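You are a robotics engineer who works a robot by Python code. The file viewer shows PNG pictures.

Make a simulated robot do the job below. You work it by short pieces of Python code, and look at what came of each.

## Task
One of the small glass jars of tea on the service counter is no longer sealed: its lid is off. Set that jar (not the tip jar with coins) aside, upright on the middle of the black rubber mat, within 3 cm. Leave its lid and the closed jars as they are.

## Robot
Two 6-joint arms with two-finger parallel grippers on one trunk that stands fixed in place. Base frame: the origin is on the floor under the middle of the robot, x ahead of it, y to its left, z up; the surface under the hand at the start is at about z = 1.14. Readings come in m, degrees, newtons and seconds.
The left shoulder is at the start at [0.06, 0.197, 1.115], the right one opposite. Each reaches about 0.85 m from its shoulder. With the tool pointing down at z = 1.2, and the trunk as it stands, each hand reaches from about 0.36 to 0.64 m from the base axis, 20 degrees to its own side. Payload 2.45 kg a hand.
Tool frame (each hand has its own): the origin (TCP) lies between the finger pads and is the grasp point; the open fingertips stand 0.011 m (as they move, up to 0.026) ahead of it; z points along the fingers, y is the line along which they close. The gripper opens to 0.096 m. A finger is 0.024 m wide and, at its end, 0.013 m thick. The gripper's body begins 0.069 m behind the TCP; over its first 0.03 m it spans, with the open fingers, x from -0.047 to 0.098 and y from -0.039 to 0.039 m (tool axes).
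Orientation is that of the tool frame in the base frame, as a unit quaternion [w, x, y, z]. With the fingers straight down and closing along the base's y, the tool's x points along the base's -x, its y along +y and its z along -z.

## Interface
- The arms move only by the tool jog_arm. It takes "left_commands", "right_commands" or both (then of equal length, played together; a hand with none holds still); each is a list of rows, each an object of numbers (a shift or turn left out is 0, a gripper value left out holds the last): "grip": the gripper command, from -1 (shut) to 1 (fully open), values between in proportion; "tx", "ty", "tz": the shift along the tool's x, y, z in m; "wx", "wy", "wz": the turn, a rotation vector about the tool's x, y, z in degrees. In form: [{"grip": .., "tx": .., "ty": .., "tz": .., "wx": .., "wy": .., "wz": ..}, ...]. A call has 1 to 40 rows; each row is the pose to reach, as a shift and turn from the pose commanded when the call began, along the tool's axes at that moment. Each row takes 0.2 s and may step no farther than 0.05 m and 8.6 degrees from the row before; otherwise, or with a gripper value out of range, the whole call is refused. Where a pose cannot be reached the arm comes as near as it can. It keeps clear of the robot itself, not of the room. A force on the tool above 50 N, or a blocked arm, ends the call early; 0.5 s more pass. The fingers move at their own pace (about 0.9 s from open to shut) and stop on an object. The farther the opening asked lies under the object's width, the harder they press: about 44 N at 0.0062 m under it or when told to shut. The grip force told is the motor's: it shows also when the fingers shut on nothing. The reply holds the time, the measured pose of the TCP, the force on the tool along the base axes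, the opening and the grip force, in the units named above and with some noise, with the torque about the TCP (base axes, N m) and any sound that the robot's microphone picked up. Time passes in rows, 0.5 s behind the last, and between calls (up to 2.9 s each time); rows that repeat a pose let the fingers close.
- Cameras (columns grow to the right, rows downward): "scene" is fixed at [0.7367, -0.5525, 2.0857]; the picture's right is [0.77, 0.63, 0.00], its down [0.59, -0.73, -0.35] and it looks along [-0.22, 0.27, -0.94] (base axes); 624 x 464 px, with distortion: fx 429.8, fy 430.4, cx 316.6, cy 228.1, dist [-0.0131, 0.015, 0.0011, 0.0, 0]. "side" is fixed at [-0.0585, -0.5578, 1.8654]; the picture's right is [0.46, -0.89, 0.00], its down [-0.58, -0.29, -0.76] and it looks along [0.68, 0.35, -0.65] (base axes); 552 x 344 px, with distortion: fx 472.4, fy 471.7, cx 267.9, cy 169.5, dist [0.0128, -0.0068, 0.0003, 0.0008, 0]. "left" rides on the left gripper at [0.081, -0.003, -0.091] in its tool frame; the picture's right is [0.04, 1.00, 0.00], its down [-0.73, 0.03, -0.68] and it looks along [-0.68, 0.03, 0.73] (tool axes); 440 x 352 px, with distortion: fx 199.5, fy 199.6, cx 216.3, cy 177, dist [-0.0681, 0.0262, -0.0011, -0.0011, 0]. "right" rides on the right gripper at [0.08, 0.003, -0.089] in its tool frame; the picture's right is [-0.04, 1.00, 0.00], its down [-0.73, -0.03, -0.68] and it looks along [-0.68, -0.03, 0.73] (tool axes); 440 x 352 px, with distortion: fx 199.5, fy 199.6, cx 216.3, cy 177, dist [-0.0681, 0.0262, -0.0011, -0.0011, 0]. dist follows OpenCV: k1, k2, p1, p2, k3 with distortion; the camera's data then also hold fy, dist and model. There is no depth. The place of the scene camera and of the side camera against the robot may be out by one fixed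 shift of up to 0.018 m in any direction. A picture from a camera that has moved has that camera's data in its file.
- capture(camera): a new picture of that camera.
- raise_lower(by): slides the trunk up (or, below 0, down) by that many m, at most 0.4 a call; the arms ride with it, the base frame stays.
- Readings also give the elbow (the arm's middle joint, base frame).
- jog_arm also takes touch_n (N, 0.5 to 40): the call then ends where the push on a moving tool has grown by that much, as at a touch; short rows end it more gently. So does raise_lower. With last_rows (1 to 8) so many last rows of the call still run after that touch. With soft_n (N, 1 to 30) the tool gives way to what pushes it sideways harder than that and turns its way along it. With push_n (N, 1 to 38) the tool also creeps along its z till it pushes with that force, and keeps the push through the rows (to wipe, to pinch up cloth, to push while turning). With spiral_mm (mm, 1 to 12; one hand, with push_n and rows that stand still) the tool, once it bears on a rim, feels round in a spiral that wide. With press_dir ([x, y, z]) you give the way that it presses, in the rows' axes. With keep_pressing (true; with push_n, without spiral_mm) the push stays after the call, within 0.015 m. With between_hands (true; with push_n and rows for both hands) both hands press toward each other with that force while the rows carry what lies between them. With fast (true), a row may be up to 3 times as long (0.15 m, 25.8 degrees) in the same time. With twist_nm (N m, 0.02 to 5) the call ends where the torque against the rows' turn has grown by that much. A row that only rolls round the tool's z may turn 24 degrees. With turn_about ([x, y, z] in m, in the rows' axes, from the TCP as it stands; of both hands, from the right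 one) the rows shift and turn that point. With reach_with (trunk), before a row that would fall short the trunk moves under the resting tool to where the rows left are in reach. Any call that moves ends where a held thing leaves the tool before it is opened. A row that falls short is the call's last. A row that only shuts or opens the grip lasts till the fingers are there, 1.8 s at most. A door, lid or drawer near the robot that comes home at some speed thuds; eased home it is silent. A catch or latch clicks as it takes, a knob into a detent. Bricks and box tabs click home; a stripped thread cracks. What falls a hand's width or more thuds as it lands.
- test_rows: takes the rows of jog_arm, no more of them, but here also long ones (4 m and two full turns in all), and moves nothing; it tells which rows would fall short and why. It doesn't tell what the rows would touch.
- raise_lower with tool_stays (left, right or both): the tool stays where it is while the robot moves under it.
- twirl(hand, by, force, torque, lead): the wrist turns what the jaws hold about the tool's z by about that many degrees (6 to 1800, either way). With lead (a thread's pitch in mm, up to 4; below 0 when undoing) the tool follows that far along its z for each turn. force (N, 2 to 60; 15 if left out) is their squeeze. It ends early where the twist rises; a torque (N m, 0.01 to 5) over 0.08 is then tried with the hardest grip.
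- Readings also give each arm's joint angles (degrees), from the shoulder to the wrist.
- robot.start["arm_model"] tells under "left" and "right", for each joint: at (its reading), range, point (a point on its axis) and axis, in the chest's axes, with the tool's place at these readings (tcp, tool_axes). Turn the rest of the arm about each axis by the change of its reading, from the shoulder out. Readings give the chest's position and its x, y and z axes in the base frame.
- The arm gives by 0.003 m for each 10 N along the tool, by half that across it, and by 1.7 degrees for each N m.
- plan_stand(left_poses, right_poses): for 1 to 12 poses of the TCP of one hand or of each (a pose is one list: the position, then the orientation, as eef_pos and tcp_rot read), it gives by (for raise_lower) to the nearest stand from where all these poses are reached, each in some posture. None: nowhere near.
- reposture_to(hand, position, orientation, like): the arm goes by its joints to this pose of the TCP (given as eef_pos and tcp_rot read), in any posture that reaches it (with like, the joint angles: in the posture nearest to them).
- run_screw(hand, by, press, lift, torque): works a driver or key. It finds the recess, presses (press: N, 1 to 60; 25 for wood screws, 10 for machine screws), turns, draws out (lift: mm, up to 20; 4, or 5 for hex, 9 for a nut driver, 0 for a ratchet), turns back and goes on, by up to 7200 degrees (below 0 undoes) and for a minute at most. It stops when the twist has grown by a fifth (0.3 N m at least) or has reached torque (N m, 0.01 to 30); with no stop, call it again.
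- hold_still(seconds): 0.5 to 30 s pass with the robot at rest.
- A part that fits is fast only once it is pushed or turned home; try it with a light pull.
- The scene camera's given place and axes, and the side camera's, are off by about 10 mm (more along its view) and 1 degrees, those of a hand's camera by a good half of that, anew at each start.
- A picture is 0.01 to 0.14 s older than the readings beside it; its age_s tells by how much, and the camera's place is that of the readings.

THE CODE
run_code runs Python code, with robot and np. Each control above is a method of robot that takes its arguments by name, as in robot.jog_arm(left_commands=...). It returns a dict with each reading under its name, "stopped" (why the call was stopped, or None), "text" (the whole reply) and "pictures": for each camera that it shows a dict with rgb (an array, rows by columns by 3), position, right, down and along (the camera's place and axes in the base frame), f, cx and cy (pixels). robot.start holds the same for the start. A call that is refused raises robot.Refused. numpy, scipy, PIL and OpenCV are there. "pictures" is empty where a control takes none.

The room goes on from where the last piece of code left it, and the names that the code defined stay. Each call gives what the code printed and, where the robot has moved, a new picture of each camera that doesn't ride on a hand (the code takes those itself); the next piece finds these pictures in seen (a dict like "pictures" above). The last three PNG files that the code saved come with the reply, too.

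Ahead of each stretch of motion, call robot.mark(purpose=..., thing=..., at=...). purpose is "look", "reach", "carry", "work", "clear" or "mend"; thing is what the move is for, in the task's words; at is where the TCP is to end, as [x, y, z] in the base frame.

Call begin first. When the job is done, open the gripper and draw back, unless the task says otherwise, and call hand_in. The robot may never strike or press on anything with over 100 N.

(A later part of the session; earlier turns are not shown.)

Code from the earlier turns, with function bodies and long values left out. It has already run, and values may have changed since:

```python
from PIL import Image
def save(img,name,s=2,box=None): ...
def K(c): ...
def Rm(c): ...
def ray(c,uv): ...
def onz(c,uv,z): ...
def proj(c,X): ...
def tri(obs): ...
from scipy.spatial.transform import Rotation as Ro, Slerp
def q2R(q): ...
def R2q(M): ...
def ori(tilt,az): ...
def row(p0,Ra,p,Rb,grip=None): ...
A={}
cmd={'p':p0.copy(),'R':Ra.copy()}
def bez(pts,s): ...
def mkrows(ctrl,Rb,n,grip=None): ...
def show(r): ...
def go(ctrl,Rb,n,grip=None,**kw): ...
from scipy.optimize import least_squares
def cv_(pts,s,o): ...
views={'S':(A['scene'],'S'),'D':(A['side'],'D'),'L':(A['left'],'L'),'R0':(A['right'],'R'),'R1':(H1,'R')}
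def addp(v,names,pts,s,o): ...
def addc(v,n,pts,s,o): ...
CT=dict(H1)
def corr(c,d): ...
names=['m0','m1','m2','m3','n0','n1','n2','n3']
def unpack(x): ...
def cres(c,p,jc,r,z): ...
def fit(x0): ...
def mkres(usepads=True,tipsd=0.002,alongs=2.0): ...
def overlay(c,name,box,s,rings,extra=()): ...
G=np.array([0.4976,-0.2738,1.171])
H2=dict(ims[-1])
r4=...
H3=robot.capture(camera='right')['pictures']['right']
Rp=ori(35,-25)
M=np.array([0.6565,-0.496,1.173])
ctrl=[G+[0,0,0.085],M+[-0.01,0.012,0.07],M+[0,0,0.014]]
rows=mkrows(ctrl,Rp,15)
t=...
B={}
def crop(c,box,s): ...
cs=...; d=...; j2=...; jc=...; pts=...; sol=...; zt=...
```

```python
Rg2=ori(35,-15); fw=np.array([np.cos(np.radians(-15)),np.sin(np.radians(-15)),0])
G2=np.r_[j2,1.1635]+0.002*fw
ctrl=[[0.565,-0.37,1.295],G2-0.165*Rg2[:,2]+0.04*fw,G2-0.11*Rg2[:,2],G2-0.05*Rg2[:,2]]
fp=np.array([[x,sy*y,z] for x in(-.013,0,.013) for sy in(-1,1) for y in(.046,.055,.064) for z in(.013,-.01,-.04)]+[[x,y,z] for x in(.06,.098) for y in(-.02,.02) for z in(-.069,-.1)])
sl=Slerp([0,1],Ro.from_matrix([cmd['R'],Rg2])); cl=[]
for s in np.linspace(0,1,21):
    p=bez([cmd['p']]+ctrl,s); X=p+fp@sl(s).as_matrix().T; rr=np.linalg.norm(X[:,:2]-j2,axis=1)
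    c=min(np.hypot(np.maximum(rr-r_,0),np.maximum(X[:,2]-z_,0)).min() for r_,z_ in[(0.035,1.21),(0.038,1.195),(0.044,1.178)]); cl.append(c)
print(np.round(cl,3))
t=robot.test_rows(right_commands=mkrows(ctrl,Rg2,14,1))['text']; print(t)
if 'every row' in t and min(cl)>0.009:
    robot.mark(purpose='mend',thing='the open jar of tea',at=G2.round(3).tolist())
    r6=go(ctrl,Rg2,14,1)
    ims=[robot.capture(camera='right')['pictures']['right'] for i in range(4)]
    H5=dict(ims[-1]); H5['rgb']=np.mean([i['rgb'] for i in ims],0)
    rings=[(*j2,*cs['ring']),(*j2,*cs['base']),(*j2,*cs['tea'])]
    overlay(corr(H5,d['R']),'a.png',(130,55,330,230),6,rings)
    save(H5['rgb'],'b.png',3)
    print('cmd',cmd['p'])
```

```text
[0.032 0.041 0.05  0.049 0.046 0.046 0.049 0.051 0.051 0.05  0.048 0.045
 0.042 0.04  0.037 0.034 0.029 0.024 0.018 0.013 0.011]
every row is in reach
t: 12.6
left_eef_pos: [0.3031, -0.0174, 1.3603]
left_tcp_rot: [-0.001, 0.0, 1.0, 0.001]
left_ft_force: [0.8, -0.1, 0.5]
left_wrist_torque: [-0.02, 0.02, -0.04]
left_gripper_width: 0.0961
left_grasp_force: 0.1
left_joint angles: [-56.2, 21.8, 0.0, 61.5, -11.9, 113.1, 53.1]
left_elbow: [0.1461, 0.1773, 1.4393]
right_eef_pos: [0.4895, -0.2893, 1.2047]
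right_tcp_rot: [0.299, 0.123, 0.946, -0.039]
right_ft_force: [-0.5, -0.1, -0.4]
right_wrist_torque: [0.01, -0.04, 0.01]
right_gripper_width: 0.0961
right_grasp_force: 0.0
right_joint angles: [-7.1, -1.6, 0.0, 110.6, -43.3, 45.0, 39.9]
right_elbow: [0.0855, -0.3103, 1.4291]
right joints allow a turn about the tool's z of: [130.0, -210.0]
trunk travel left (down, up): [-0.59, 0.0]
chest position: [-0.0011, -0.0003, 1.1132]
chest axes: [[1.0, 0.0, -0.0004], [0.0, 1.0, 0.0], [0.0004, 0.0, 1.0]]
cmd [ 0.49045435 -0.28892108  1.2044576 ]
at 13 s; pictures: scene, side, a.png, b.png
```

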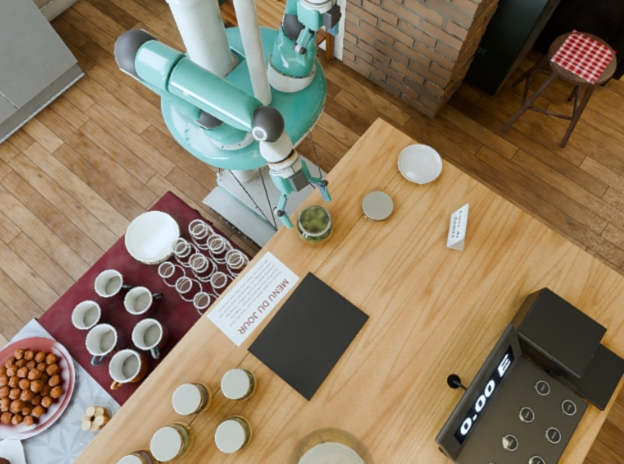

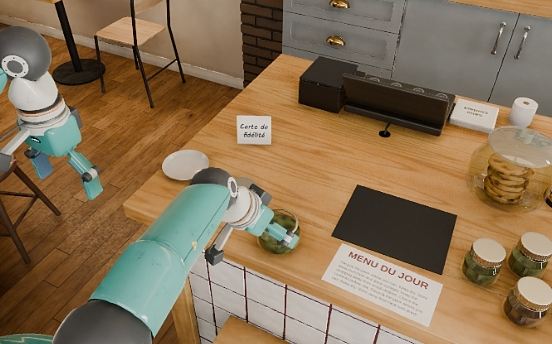

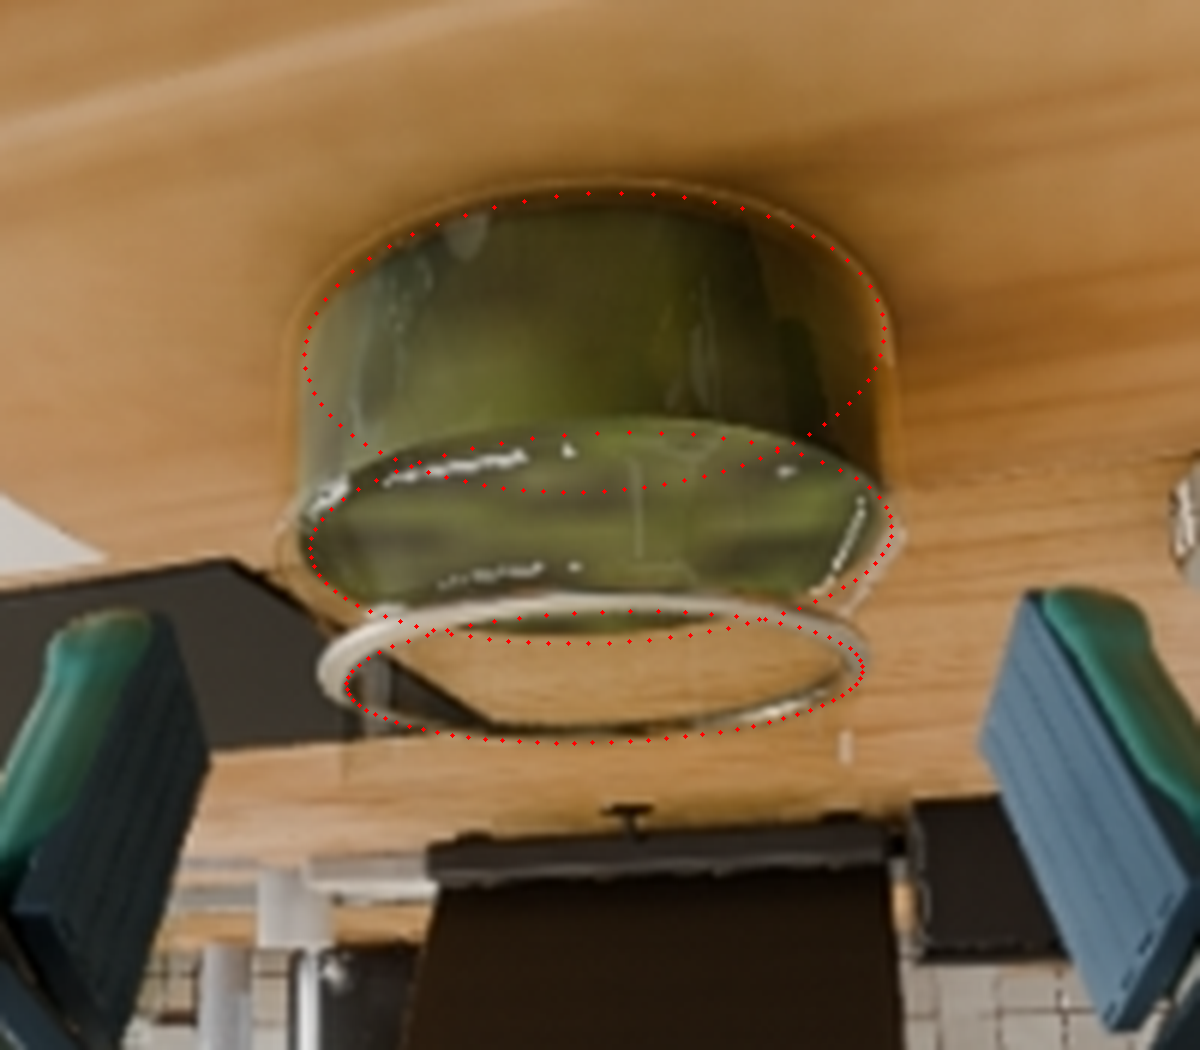

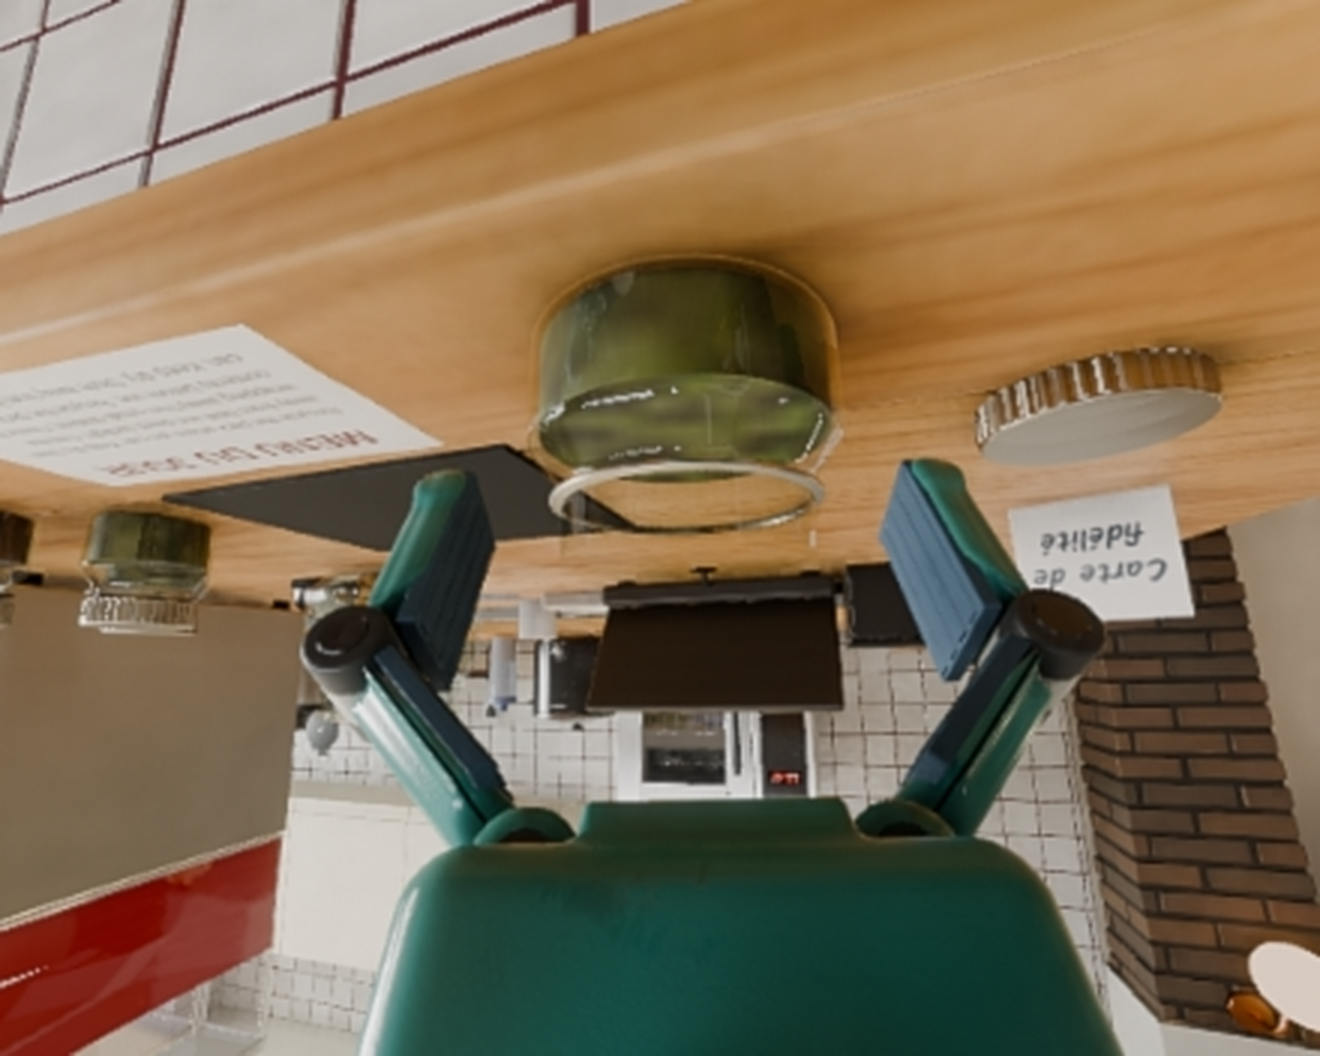

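```python
G2=G2-0.0007*Rg2[:,1]-np.array([0,0,0.0005])
r7=go([G2],Rg2,6,touch_n=5)
if r7['stopped'] is None:
    r8=robot.jog_arm(right_commands=[{'grip':-1}]); print(r8['text'])
H6=robot.capture(camera='right')['pictures']['right']
save(H6['rgb'],'a.png',7,(130,90,330,250))
```

```text
t: 15.2
left_eef_pos: [0.3033, -0.0175, 1.3603]
left_tcp_rot: [-0.002, 0.0, 1.0, 0.001]
left_ft_force: [-0.8, -0.1, 0.9]
left_wrist_torque: [0.01, -0.02, -0.02]
left_gripper_width: 0.0961
left_grasp_force: 0.1
left_joint angles: [-56.2, 21.8, 0.0, 61.5, -11.9, 113.1, 53.1]
left_elbow: [0.1461, 0.1773, 1.4393]
right_eef_pos: [0.5176, -0.2985, 1.1639]
right_tcp_rot: [0.3, 0.122, 0.945, -0.039]
right_ft_force: [-0.4, 1.0, 1.0]
right_wrist_torque: [0.04, 0.02, -0.01]
right_gripper_width: 0.0961
right_grasp_force: 0.0
right_joint angles: [-2.7, 4.2, 0.0, 111.1, -46.8, 37.7, 42.4]
right_elbow: [0.1201, -0.3075, 1.4269]
right joints allow a turn about the tool's z of: [130.0, -210.0]
trunk travel left (down, up): [-0.59, 0.0]
chest position: [-0.001, -0.0003, 1.1132]
chest axes: [[1.0, 0.0, -0.0005], [0.0, 1.0, 0.0], [0.0005, 0.0, 1.0]]
t: 16.3
left_eef_pos: [0.303, -0.0175, 1.3603]
left_tcp_rot: [-0.001, 0.0, 1.0, 0.001]
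left_ft_force: [-1.0, -0.4, 0.4]
left_mean force: [0.13, -0.04, 0.14]
left_wrist_torque: [-0.02, 0.01, 0.01]
left_gripper_width: 0.0961
left_grasp_force: 0.0
left_joint angles: [-56.2, 21.8, 0.0, 61.5, -11.9, 113.1, 53.1]
left_elbow: [0.1461, 0.1773, 1.4393]
right_eef_pos: [0.5172, -0.2981, 1.1638]
right_tcp_rot: [0.3, 0.121, 0.945, -0.04]
right_ft_force: [-0.3, -0.6, 1.1]
right_mean force: [-0.37, 0.56, 0.63]
right_wrist_torque: [0.0, -0.01, 0.01]
right_gripper_width: 0.0869
right_grasp_force: 42.8
right_joint angles: [-2.8, 4.2, 0.0, 111.2, -47.0, 37.6, 42.6]
right_elbow: [0.1201, -0.3075, 1.4269]
right joints allow a turn about the tool's z of: [130.0, -210.0]
trunk travel left (down, up): [-0.59, 0.0]
chest position: [-0.0012, -0.0003, 1.1132]
chest axes: [[1.0, 0.0, -0.0002], [0.0, 1.0, 0.0], [0.0002, 0.0, 1.0]]
at 16 s; pictures: scene, side, a.png
```

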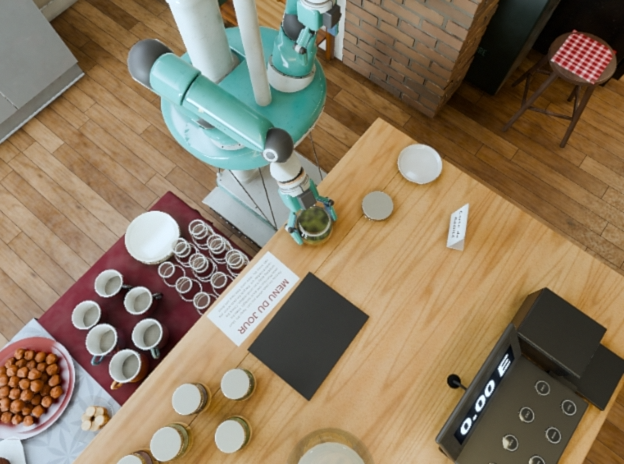

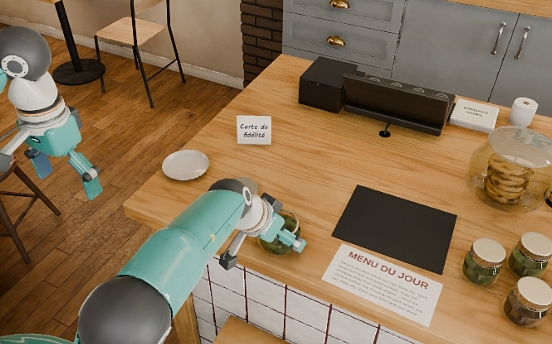

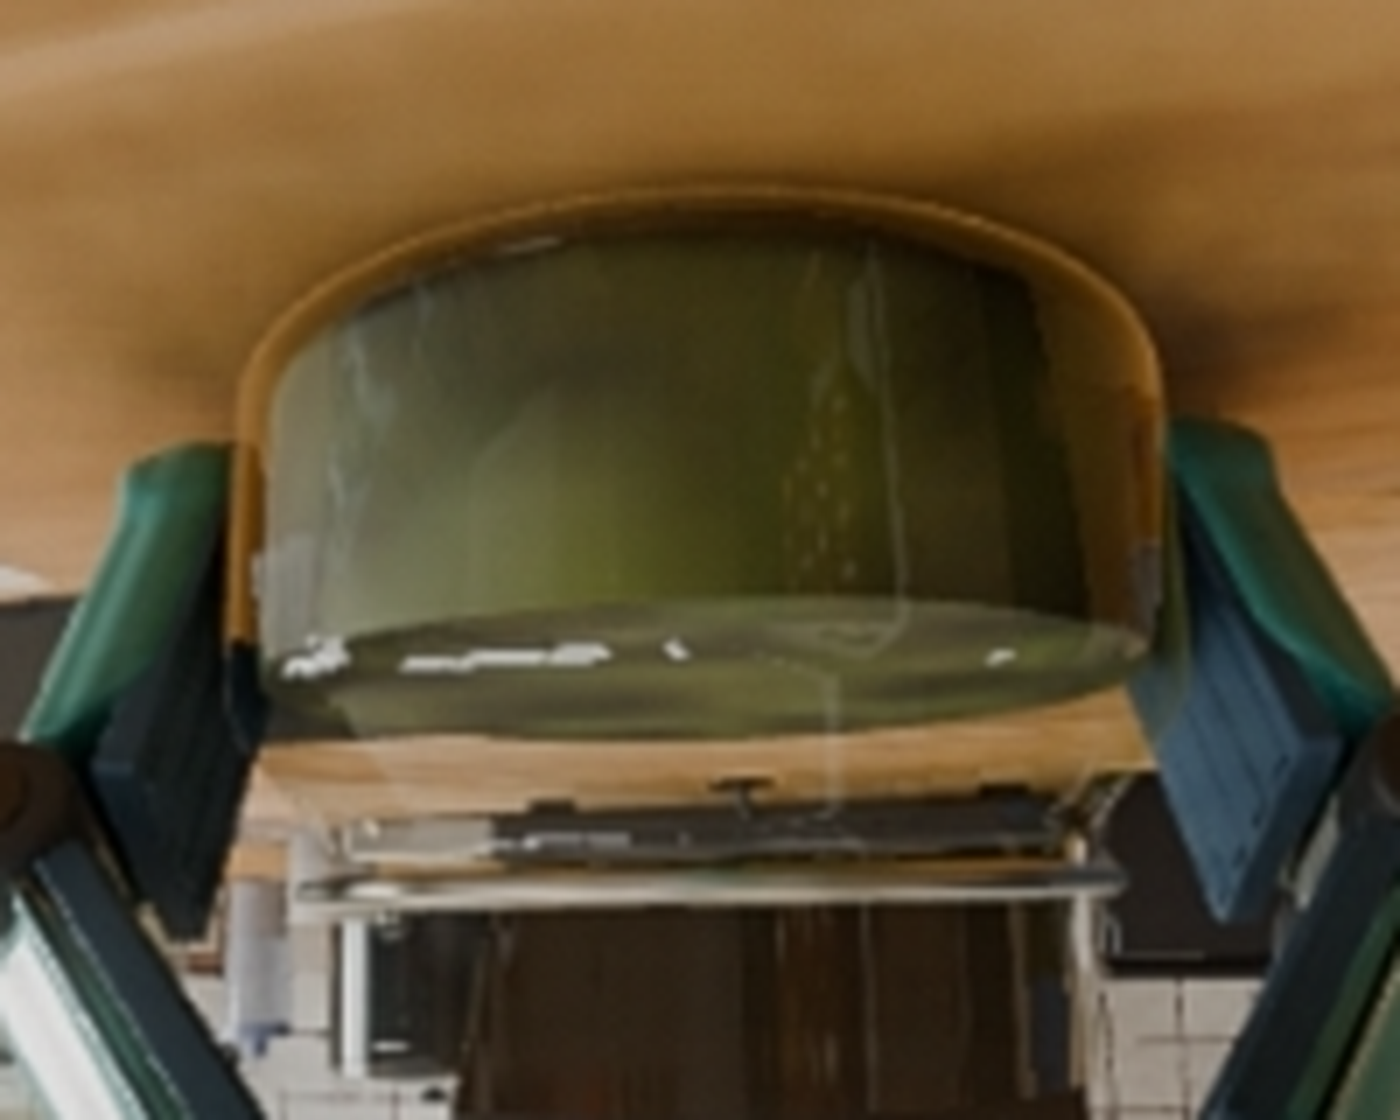

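```python
M=np.array([0.6605,-0.496,G2[2]+0.003])
robot.mark(purpose='carry',thing='the open jar of tea to the middle of the black rubber mat',at=M.round(3).tolist())
r9=go([G2+[0.002,-0.003,0.018]],Rg2,4)
H7=robot.capture(camera='right')['pictures']['right']
save(H7['rgb'],'a.png',7,(130,90,330,250))
```

```text
t: 17.4
left_eef_pos: [0.3033, -0.0176, 1.3603]
left_tcp_rot: [-0.002, 0.0, 1.0, 0.001]
left_ft_force: [-0.3, -0.2, -0.1]
left_wrist_torque: [0.05, 0.04, 0.02]
left_gripper_width: 0.0961
left_grasp_force: 0.1
left_joint angles: [-56.2, 21.8, 0.0, 61.5, -11.9, 113.1, 53.1]
left_elbow: [0.1509, 0.1764, 1.4389]
right_eef_pos: [0.5177, -0.3, 1.1822]
right_tcp_rot: [0.3, 0.122, 0.945, -0.04]
right_ft_force: [0.2, 0.2, -1.5]
right_wrist_torque: [0.05, 0.0, 0.0]
right_gripper_width: 0.0869
right_grasp_force: 43.3
right_joint angles: [-3.5, 3.7, 0.0, 108.3, -44.1, 40.6, 39.2]
right_elbow: [0.1174, -0.3112, 1.4265]
right joints allow a turn about the tool's z of: [130.0, -210.0]
trunk travel left (down, up): [-0.59, 0.0]
chest position: [-0.001, -0.0004, 1.1132]
chest axes: [[1.0, 0.0, -0.0005], [0.0, 1.0, 0.0001], [0.0005, -0.0001, 1.0]]
at 17 s; pictures: scene, side, a.png
```

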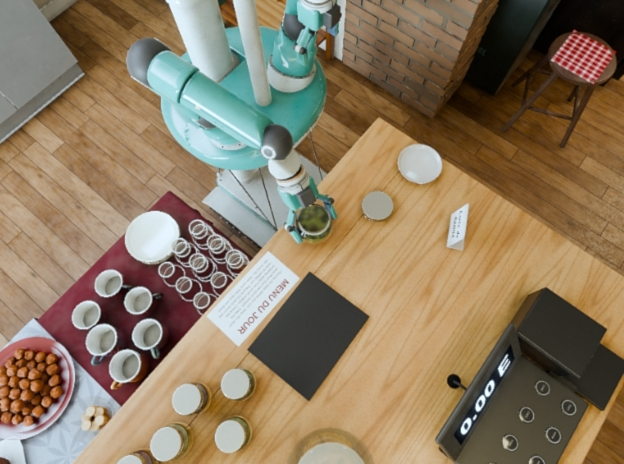

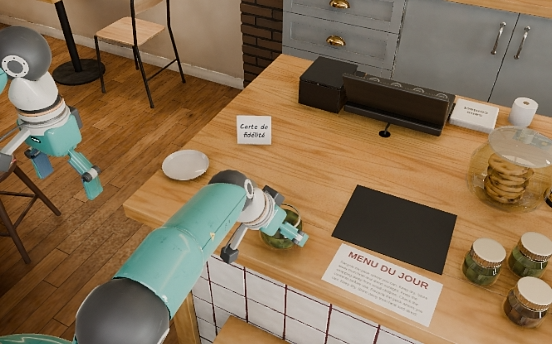

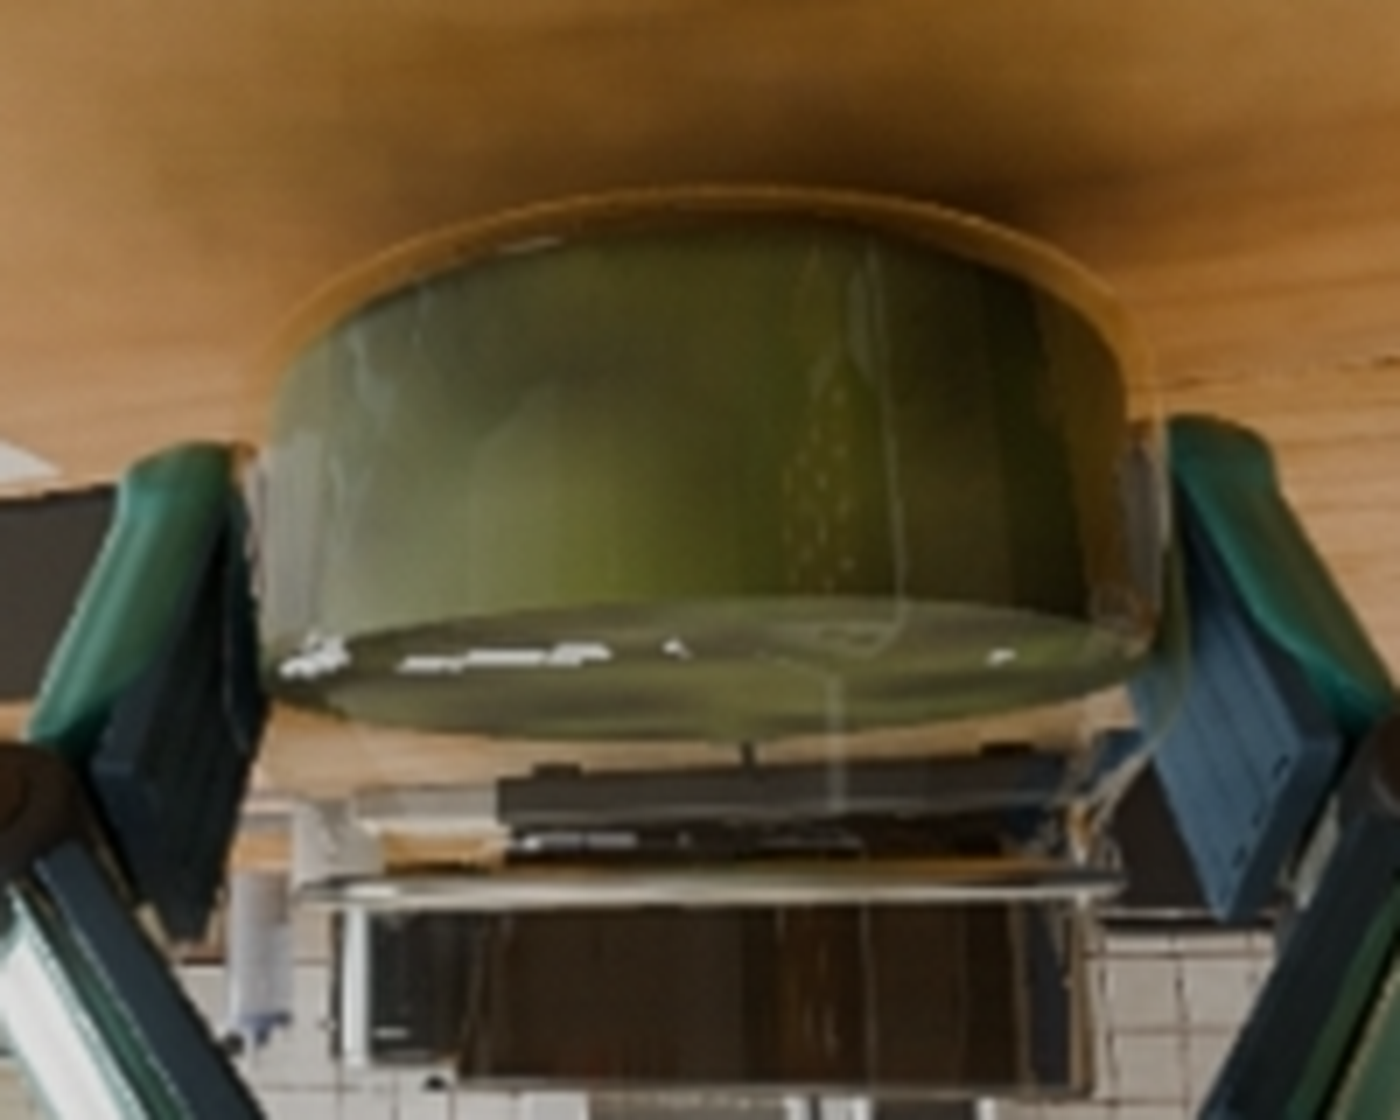

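```python
a=cmd['p']; b=M+[0,0,0.010]
ctrl=[a+(b-a)*0.25+[0,0,0.012],a+(b-a)*0.95+[0,0,0.016],b]
t=robot.test_rows(right_commands=mkrows(ctrl,Rp,16))['text']; print(t)
if 'every row' in t:
    r10=go(ctrl,Rp,16)
    H8=robot.capture(camera='right')['pictures']['right']
    save(H8['rgb'],'a.png',3)
    sc=robot.capture(camera='scene')['pictures']['scene']
    mc=np.mean([pts[n] for n in names[:4]],0)
    overlay(corr(sc,d['S']),'b.png',(235,260,385,410),7,[(mc[0],mc[1],cs['ring'][0],cs['ring'][1]+0.013)],[pts[n] for n in names[:4]])
```

```text
every row is in reach
t: 20.9
left_eef_pos: [0.3036, -0.0176, 1.3602]
left_tcp_rot: [-0.002, 0.0, 1.0, 0.001]
left_ft_force: [-0.7, -0.1, -0.1]
left_wrist_torque: [0.02, 0.03, 0.0]
left_gripper_width: 0.0961
left_grasp_force: 0.1
left_joint angles: [-56.2, 21.8, 0.0, 61.5, -11.9, 113.1, 53.1]
left_elbow: [0.1495, 0.1794, 1.4392]
right_eef_pos: [0.6594, -0.4957, 1.1767]
right_tcp_rot: [0.294, 0.204, 0.931, -0.066]
right_ft_force: [0.6, 0.4, -1.7]
right_wrist_torque: [0.02, 0.03, 0.0]
right_gripper_width: 0.0869
right_grasp_force: 42.7
right_joint angles: [16.9, 35.6, 0.0, 49.0, -24.2, 54.6, 8.7]
right_elbow: [0.274, -0.3445, 1.3298]
right joints allow a turn about the tool's z of: [160.0, -180.0]
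trunk travel left (down, up): [-0.59, 0.0]
chest position: [-0.0008, -0.0004, 1.1132]
chest axes: [[1.0, 0.0, -0.0007], [0.0, 1.0, 0.0001], [0.0007, -0.0001, 1.0]]
at 21 s; pictures: scene, side, a.png, b.png
```

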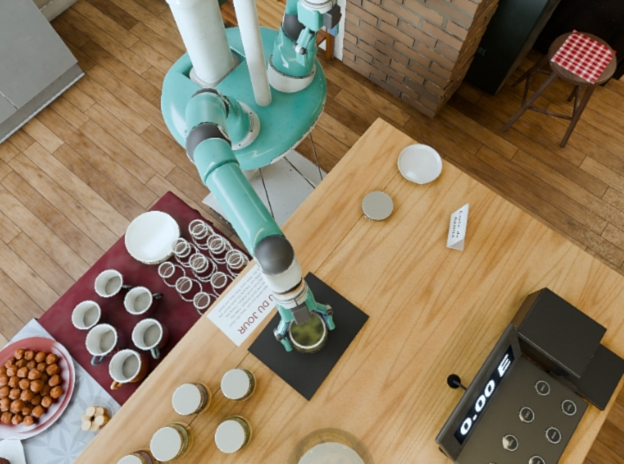

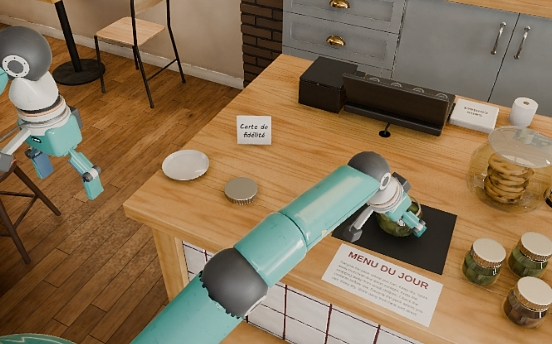

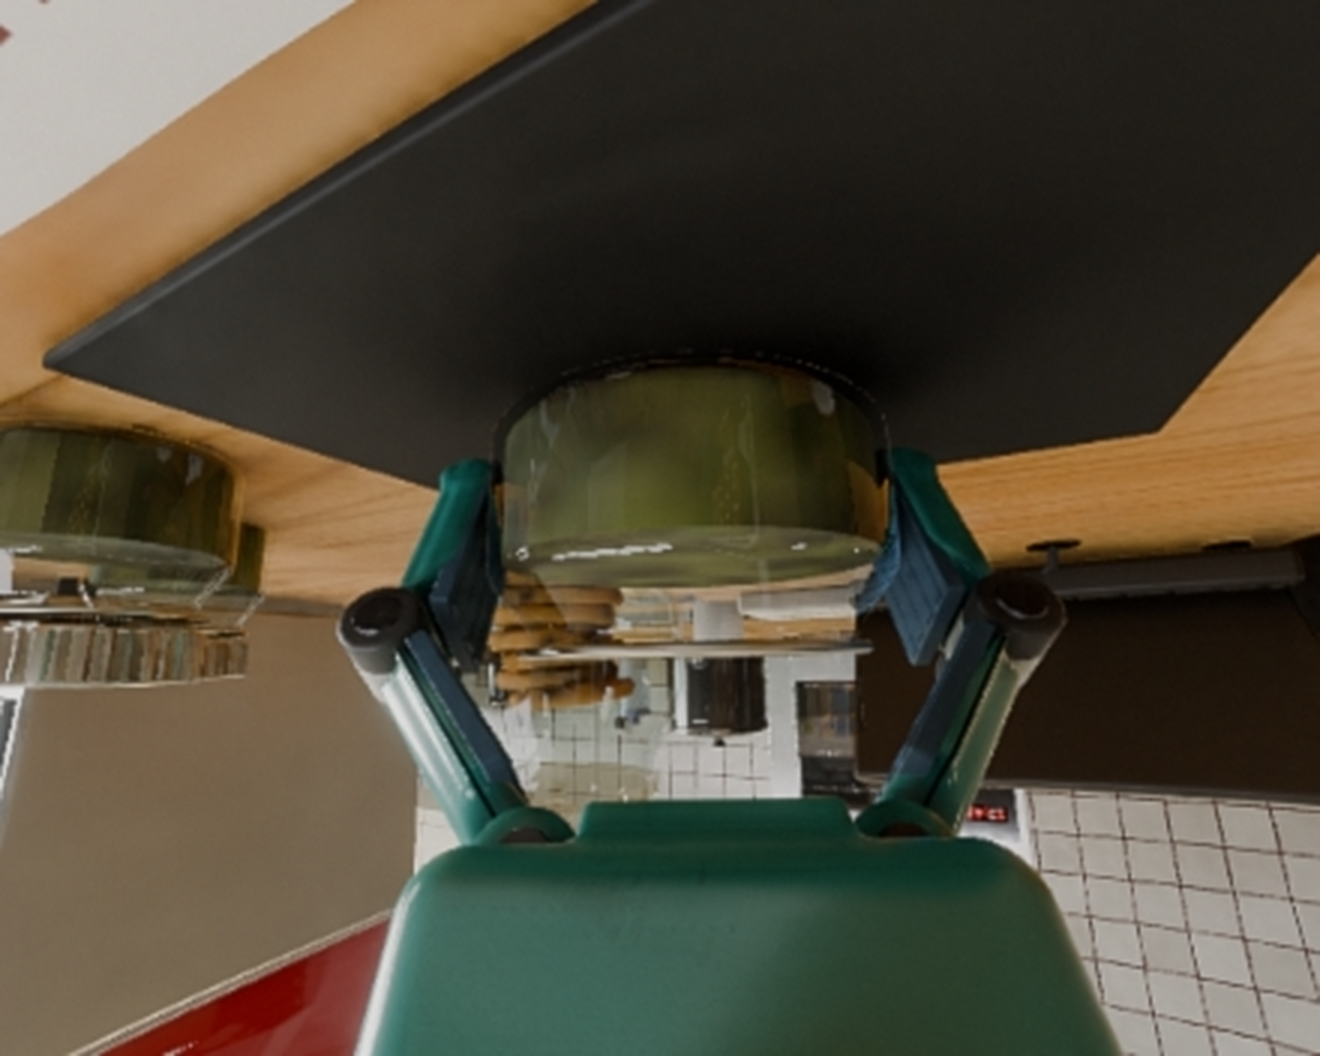

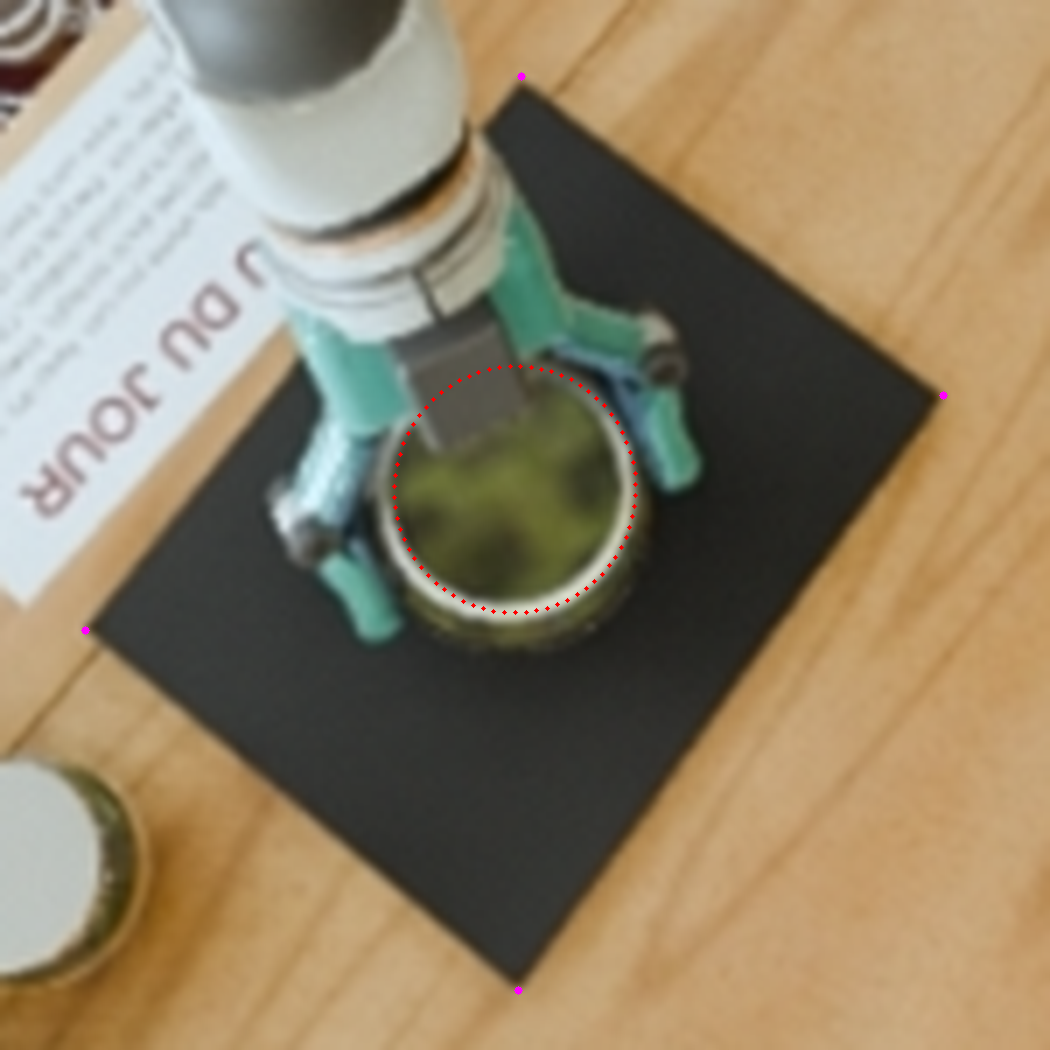

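```python
rows=[row(cmd['p'],cmd['R'],cmd['p']+[0,0,-0.002*i],Rp) for i in range(1,8)]
r11=robot.jog_arm(right_commands=rows,touch_n=3); print(r11['text'])
cmd['p']=np.array(r11['right_eef_pos']); cmd['R']=q2R(r11['right_tcp_rot'])
save(robot.capture(camera='right')['pictures']['right']['rgb'],'a.png',3)
```

```text
t: 22.7
left_eef_pos: [0.3036, -0.0175, 1.3602]
left_tcp_rot: [-0.002, 0.0, 1.0, 0.001]
left_ft_force: [-0.9, -0.1, 0.0]
left_wrist_torque: [-0.01, -0.01, 0.02]
left_gripper_width: 0.0961
left_grasp_force: 0.0
left_joint angles: [-56.2, 21.8, 0.0, 61.5, -11.9, 113.1, 53.1]
left_elbow: [0.1471, 0.1796, 1.439]
right_eef_pos: [0.6596, -0.4953, 1.169]
right_tcp_rot: [0.294, 0.203, 0.932, -0.065]
right_ft_force: [0.3, 0.2, -0.9]
right_wrist_torque: [-0.02, -0.01, 0.0]
right_gripper_width: 0.0869
right_grasp_force: 42.9
right_joint angles: [17.2, 35.3, 0.0, 51.0, -24.5, 52.8, 9.2]
right_elbow: [0.2711, -0.3422, 1.3303]
right joints allow a turn about the tool's z of: [160.0, -180.0]
trunk travel left (down, up): [-0.59, 0.0]
chest position: [-0.0008, -0.0004, 1.1132]
chest axes: [[1.0, 0.0, -0.0007], [0.0, 1.0, 0.0001], [0.0007, -0.0001, 1.0]]
stopped in row 7 (right hand): the force on the tool changed by as much as was asked; the commanded pose now lies on the row's line, as far along as the tool got
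at 23 s; pictures: scene, side, a.png
```

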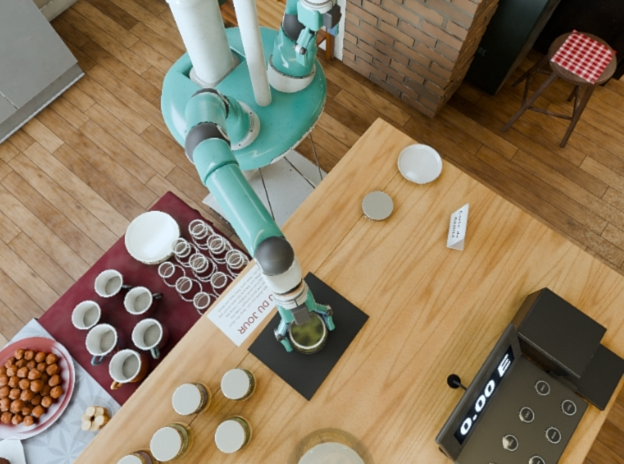

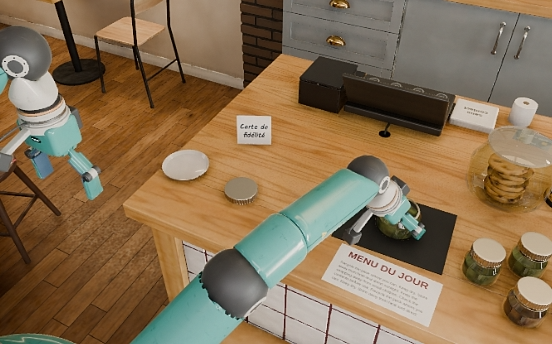

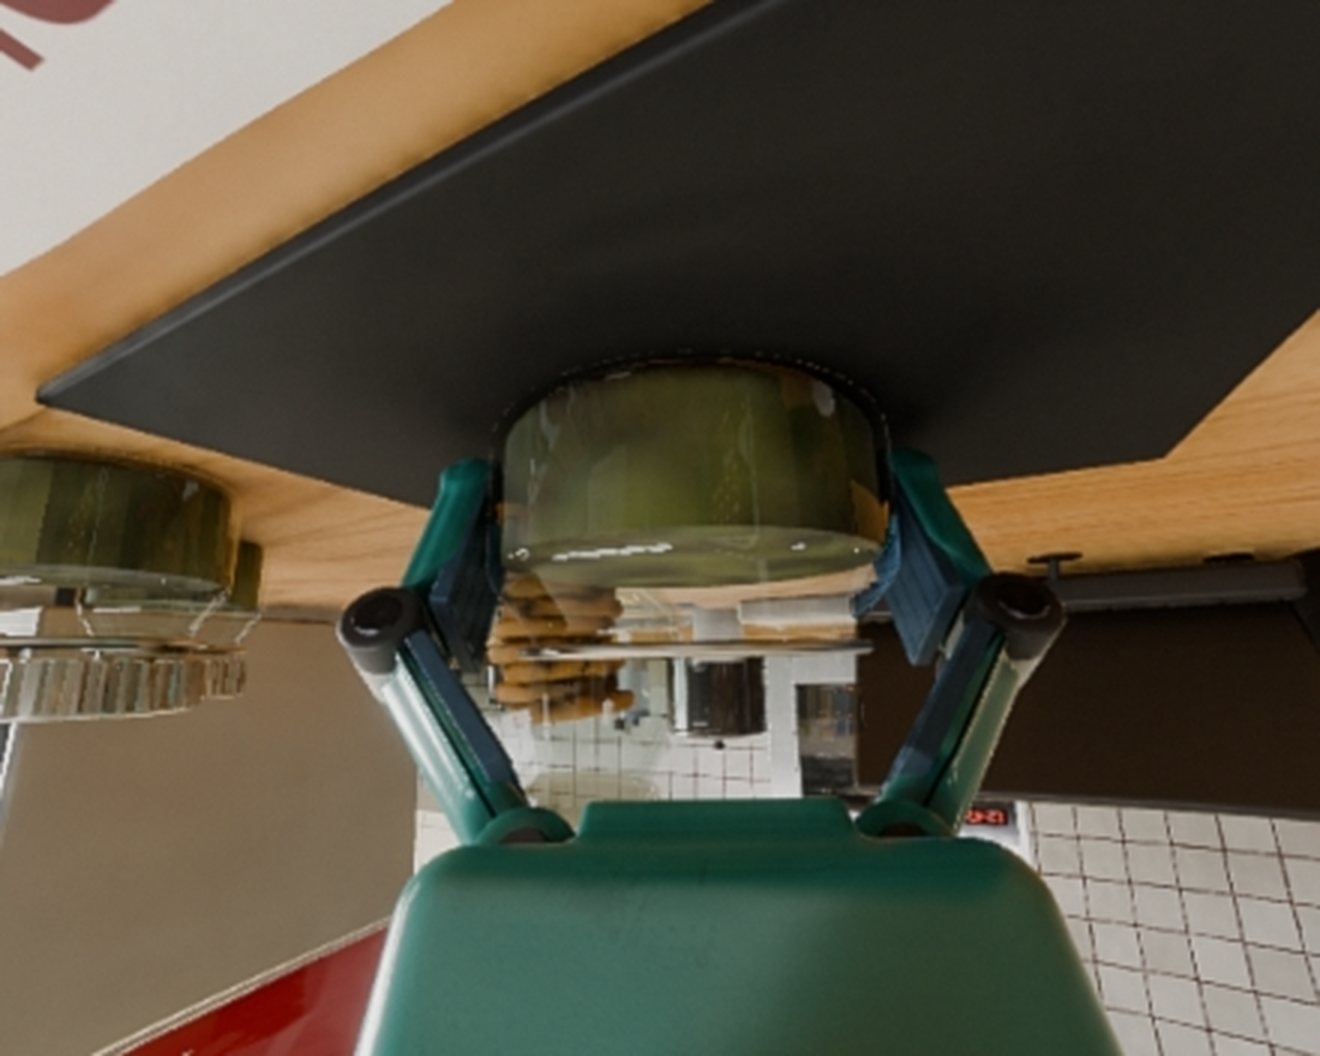

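```python
end=cmd['p']-0.15*cmd['R'][:,2]
t=robot.test_rows(right_commands=mkrows([end],cmd['R'],9))['text']; print(t)
robot.mark(purpose='clear',thing='the open jar of tea',at=end.round(3).tolist())
r12=robot.jog_arm(right_commands=[{'grip':1}]); print(r12['right_gripper_width'],r12['right_ft_force'])
if r12['right_gripper_width']>0.095 and 'every row' in t:
    r13=go([end],cmd['R'],9)
save(robot.capture(camera='right')['pictures']['right']['rgb'],'a.png',3)
sc=robot.capture(camera='scene')['pictures']['scene']
overlay(corr(sc,d['S']),'b.png',(235,260,385,410),7,[(mc[0],mc[1],cs['ring'][0],cs['ring'][1]+0.004)],[pts[n] for n in names[:4]])
save(np.hstack([A['scene']['rgb'],sc['rgb']]),'c.png',1.3)
```

```text
every row is in reach
0.0961 [-0.4, -0.1, -1.1]
t: 25.8
left_eef_pos: [0.3032, -0.0175, 1.3603]
left_tcp_rot: [-0.002, 0.0, 1.0, 0.001]
left_ft_force: [-0.2, -0.2, -0.1]
left_wrist_torque: [0.02, 0.01, 0.03]
left_gripper_width: 0.0961
left_grasp_force: 0.2
left_joint angles: [-56.2, 21.8, 0.0, 61.5, -11.9, 113.1, 53.1]
left_elbow: [0.145, 0.1787, 1.4371]
right_eef_pos: [0.5822, -0.4588, 1.2914]
right_tcp_rot: [0.294, 0.204, 0.932, -0.066]
right_ft_force: [0.3, 0.5, 0.6]
right_wrist_torque: [0.0, -0.03, -0.02]
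right_gripper_width: 0.0961
right_grasp_force: 0.1
right_joint angles: [10.1, 19.2, 0.0, 56.7, -26.7, 65.4, 11.3]
right_elbow: [0.201, -0.3235, 1.394]
right joints allow a turn about the tool's z of: [160.0, -180.0]
trunk travel left (down, up): [-0.59, 0.0]
chest position: [-0.001, -0.0003, 1.1132]
chest axes: [[1.0, 0.0, -0.0004], [0.0, 1.0, 0.0], [0.0004, 0.0, 1.0]]
at 26 s; pictures: scene, side, a.png, b.png, c.png
```

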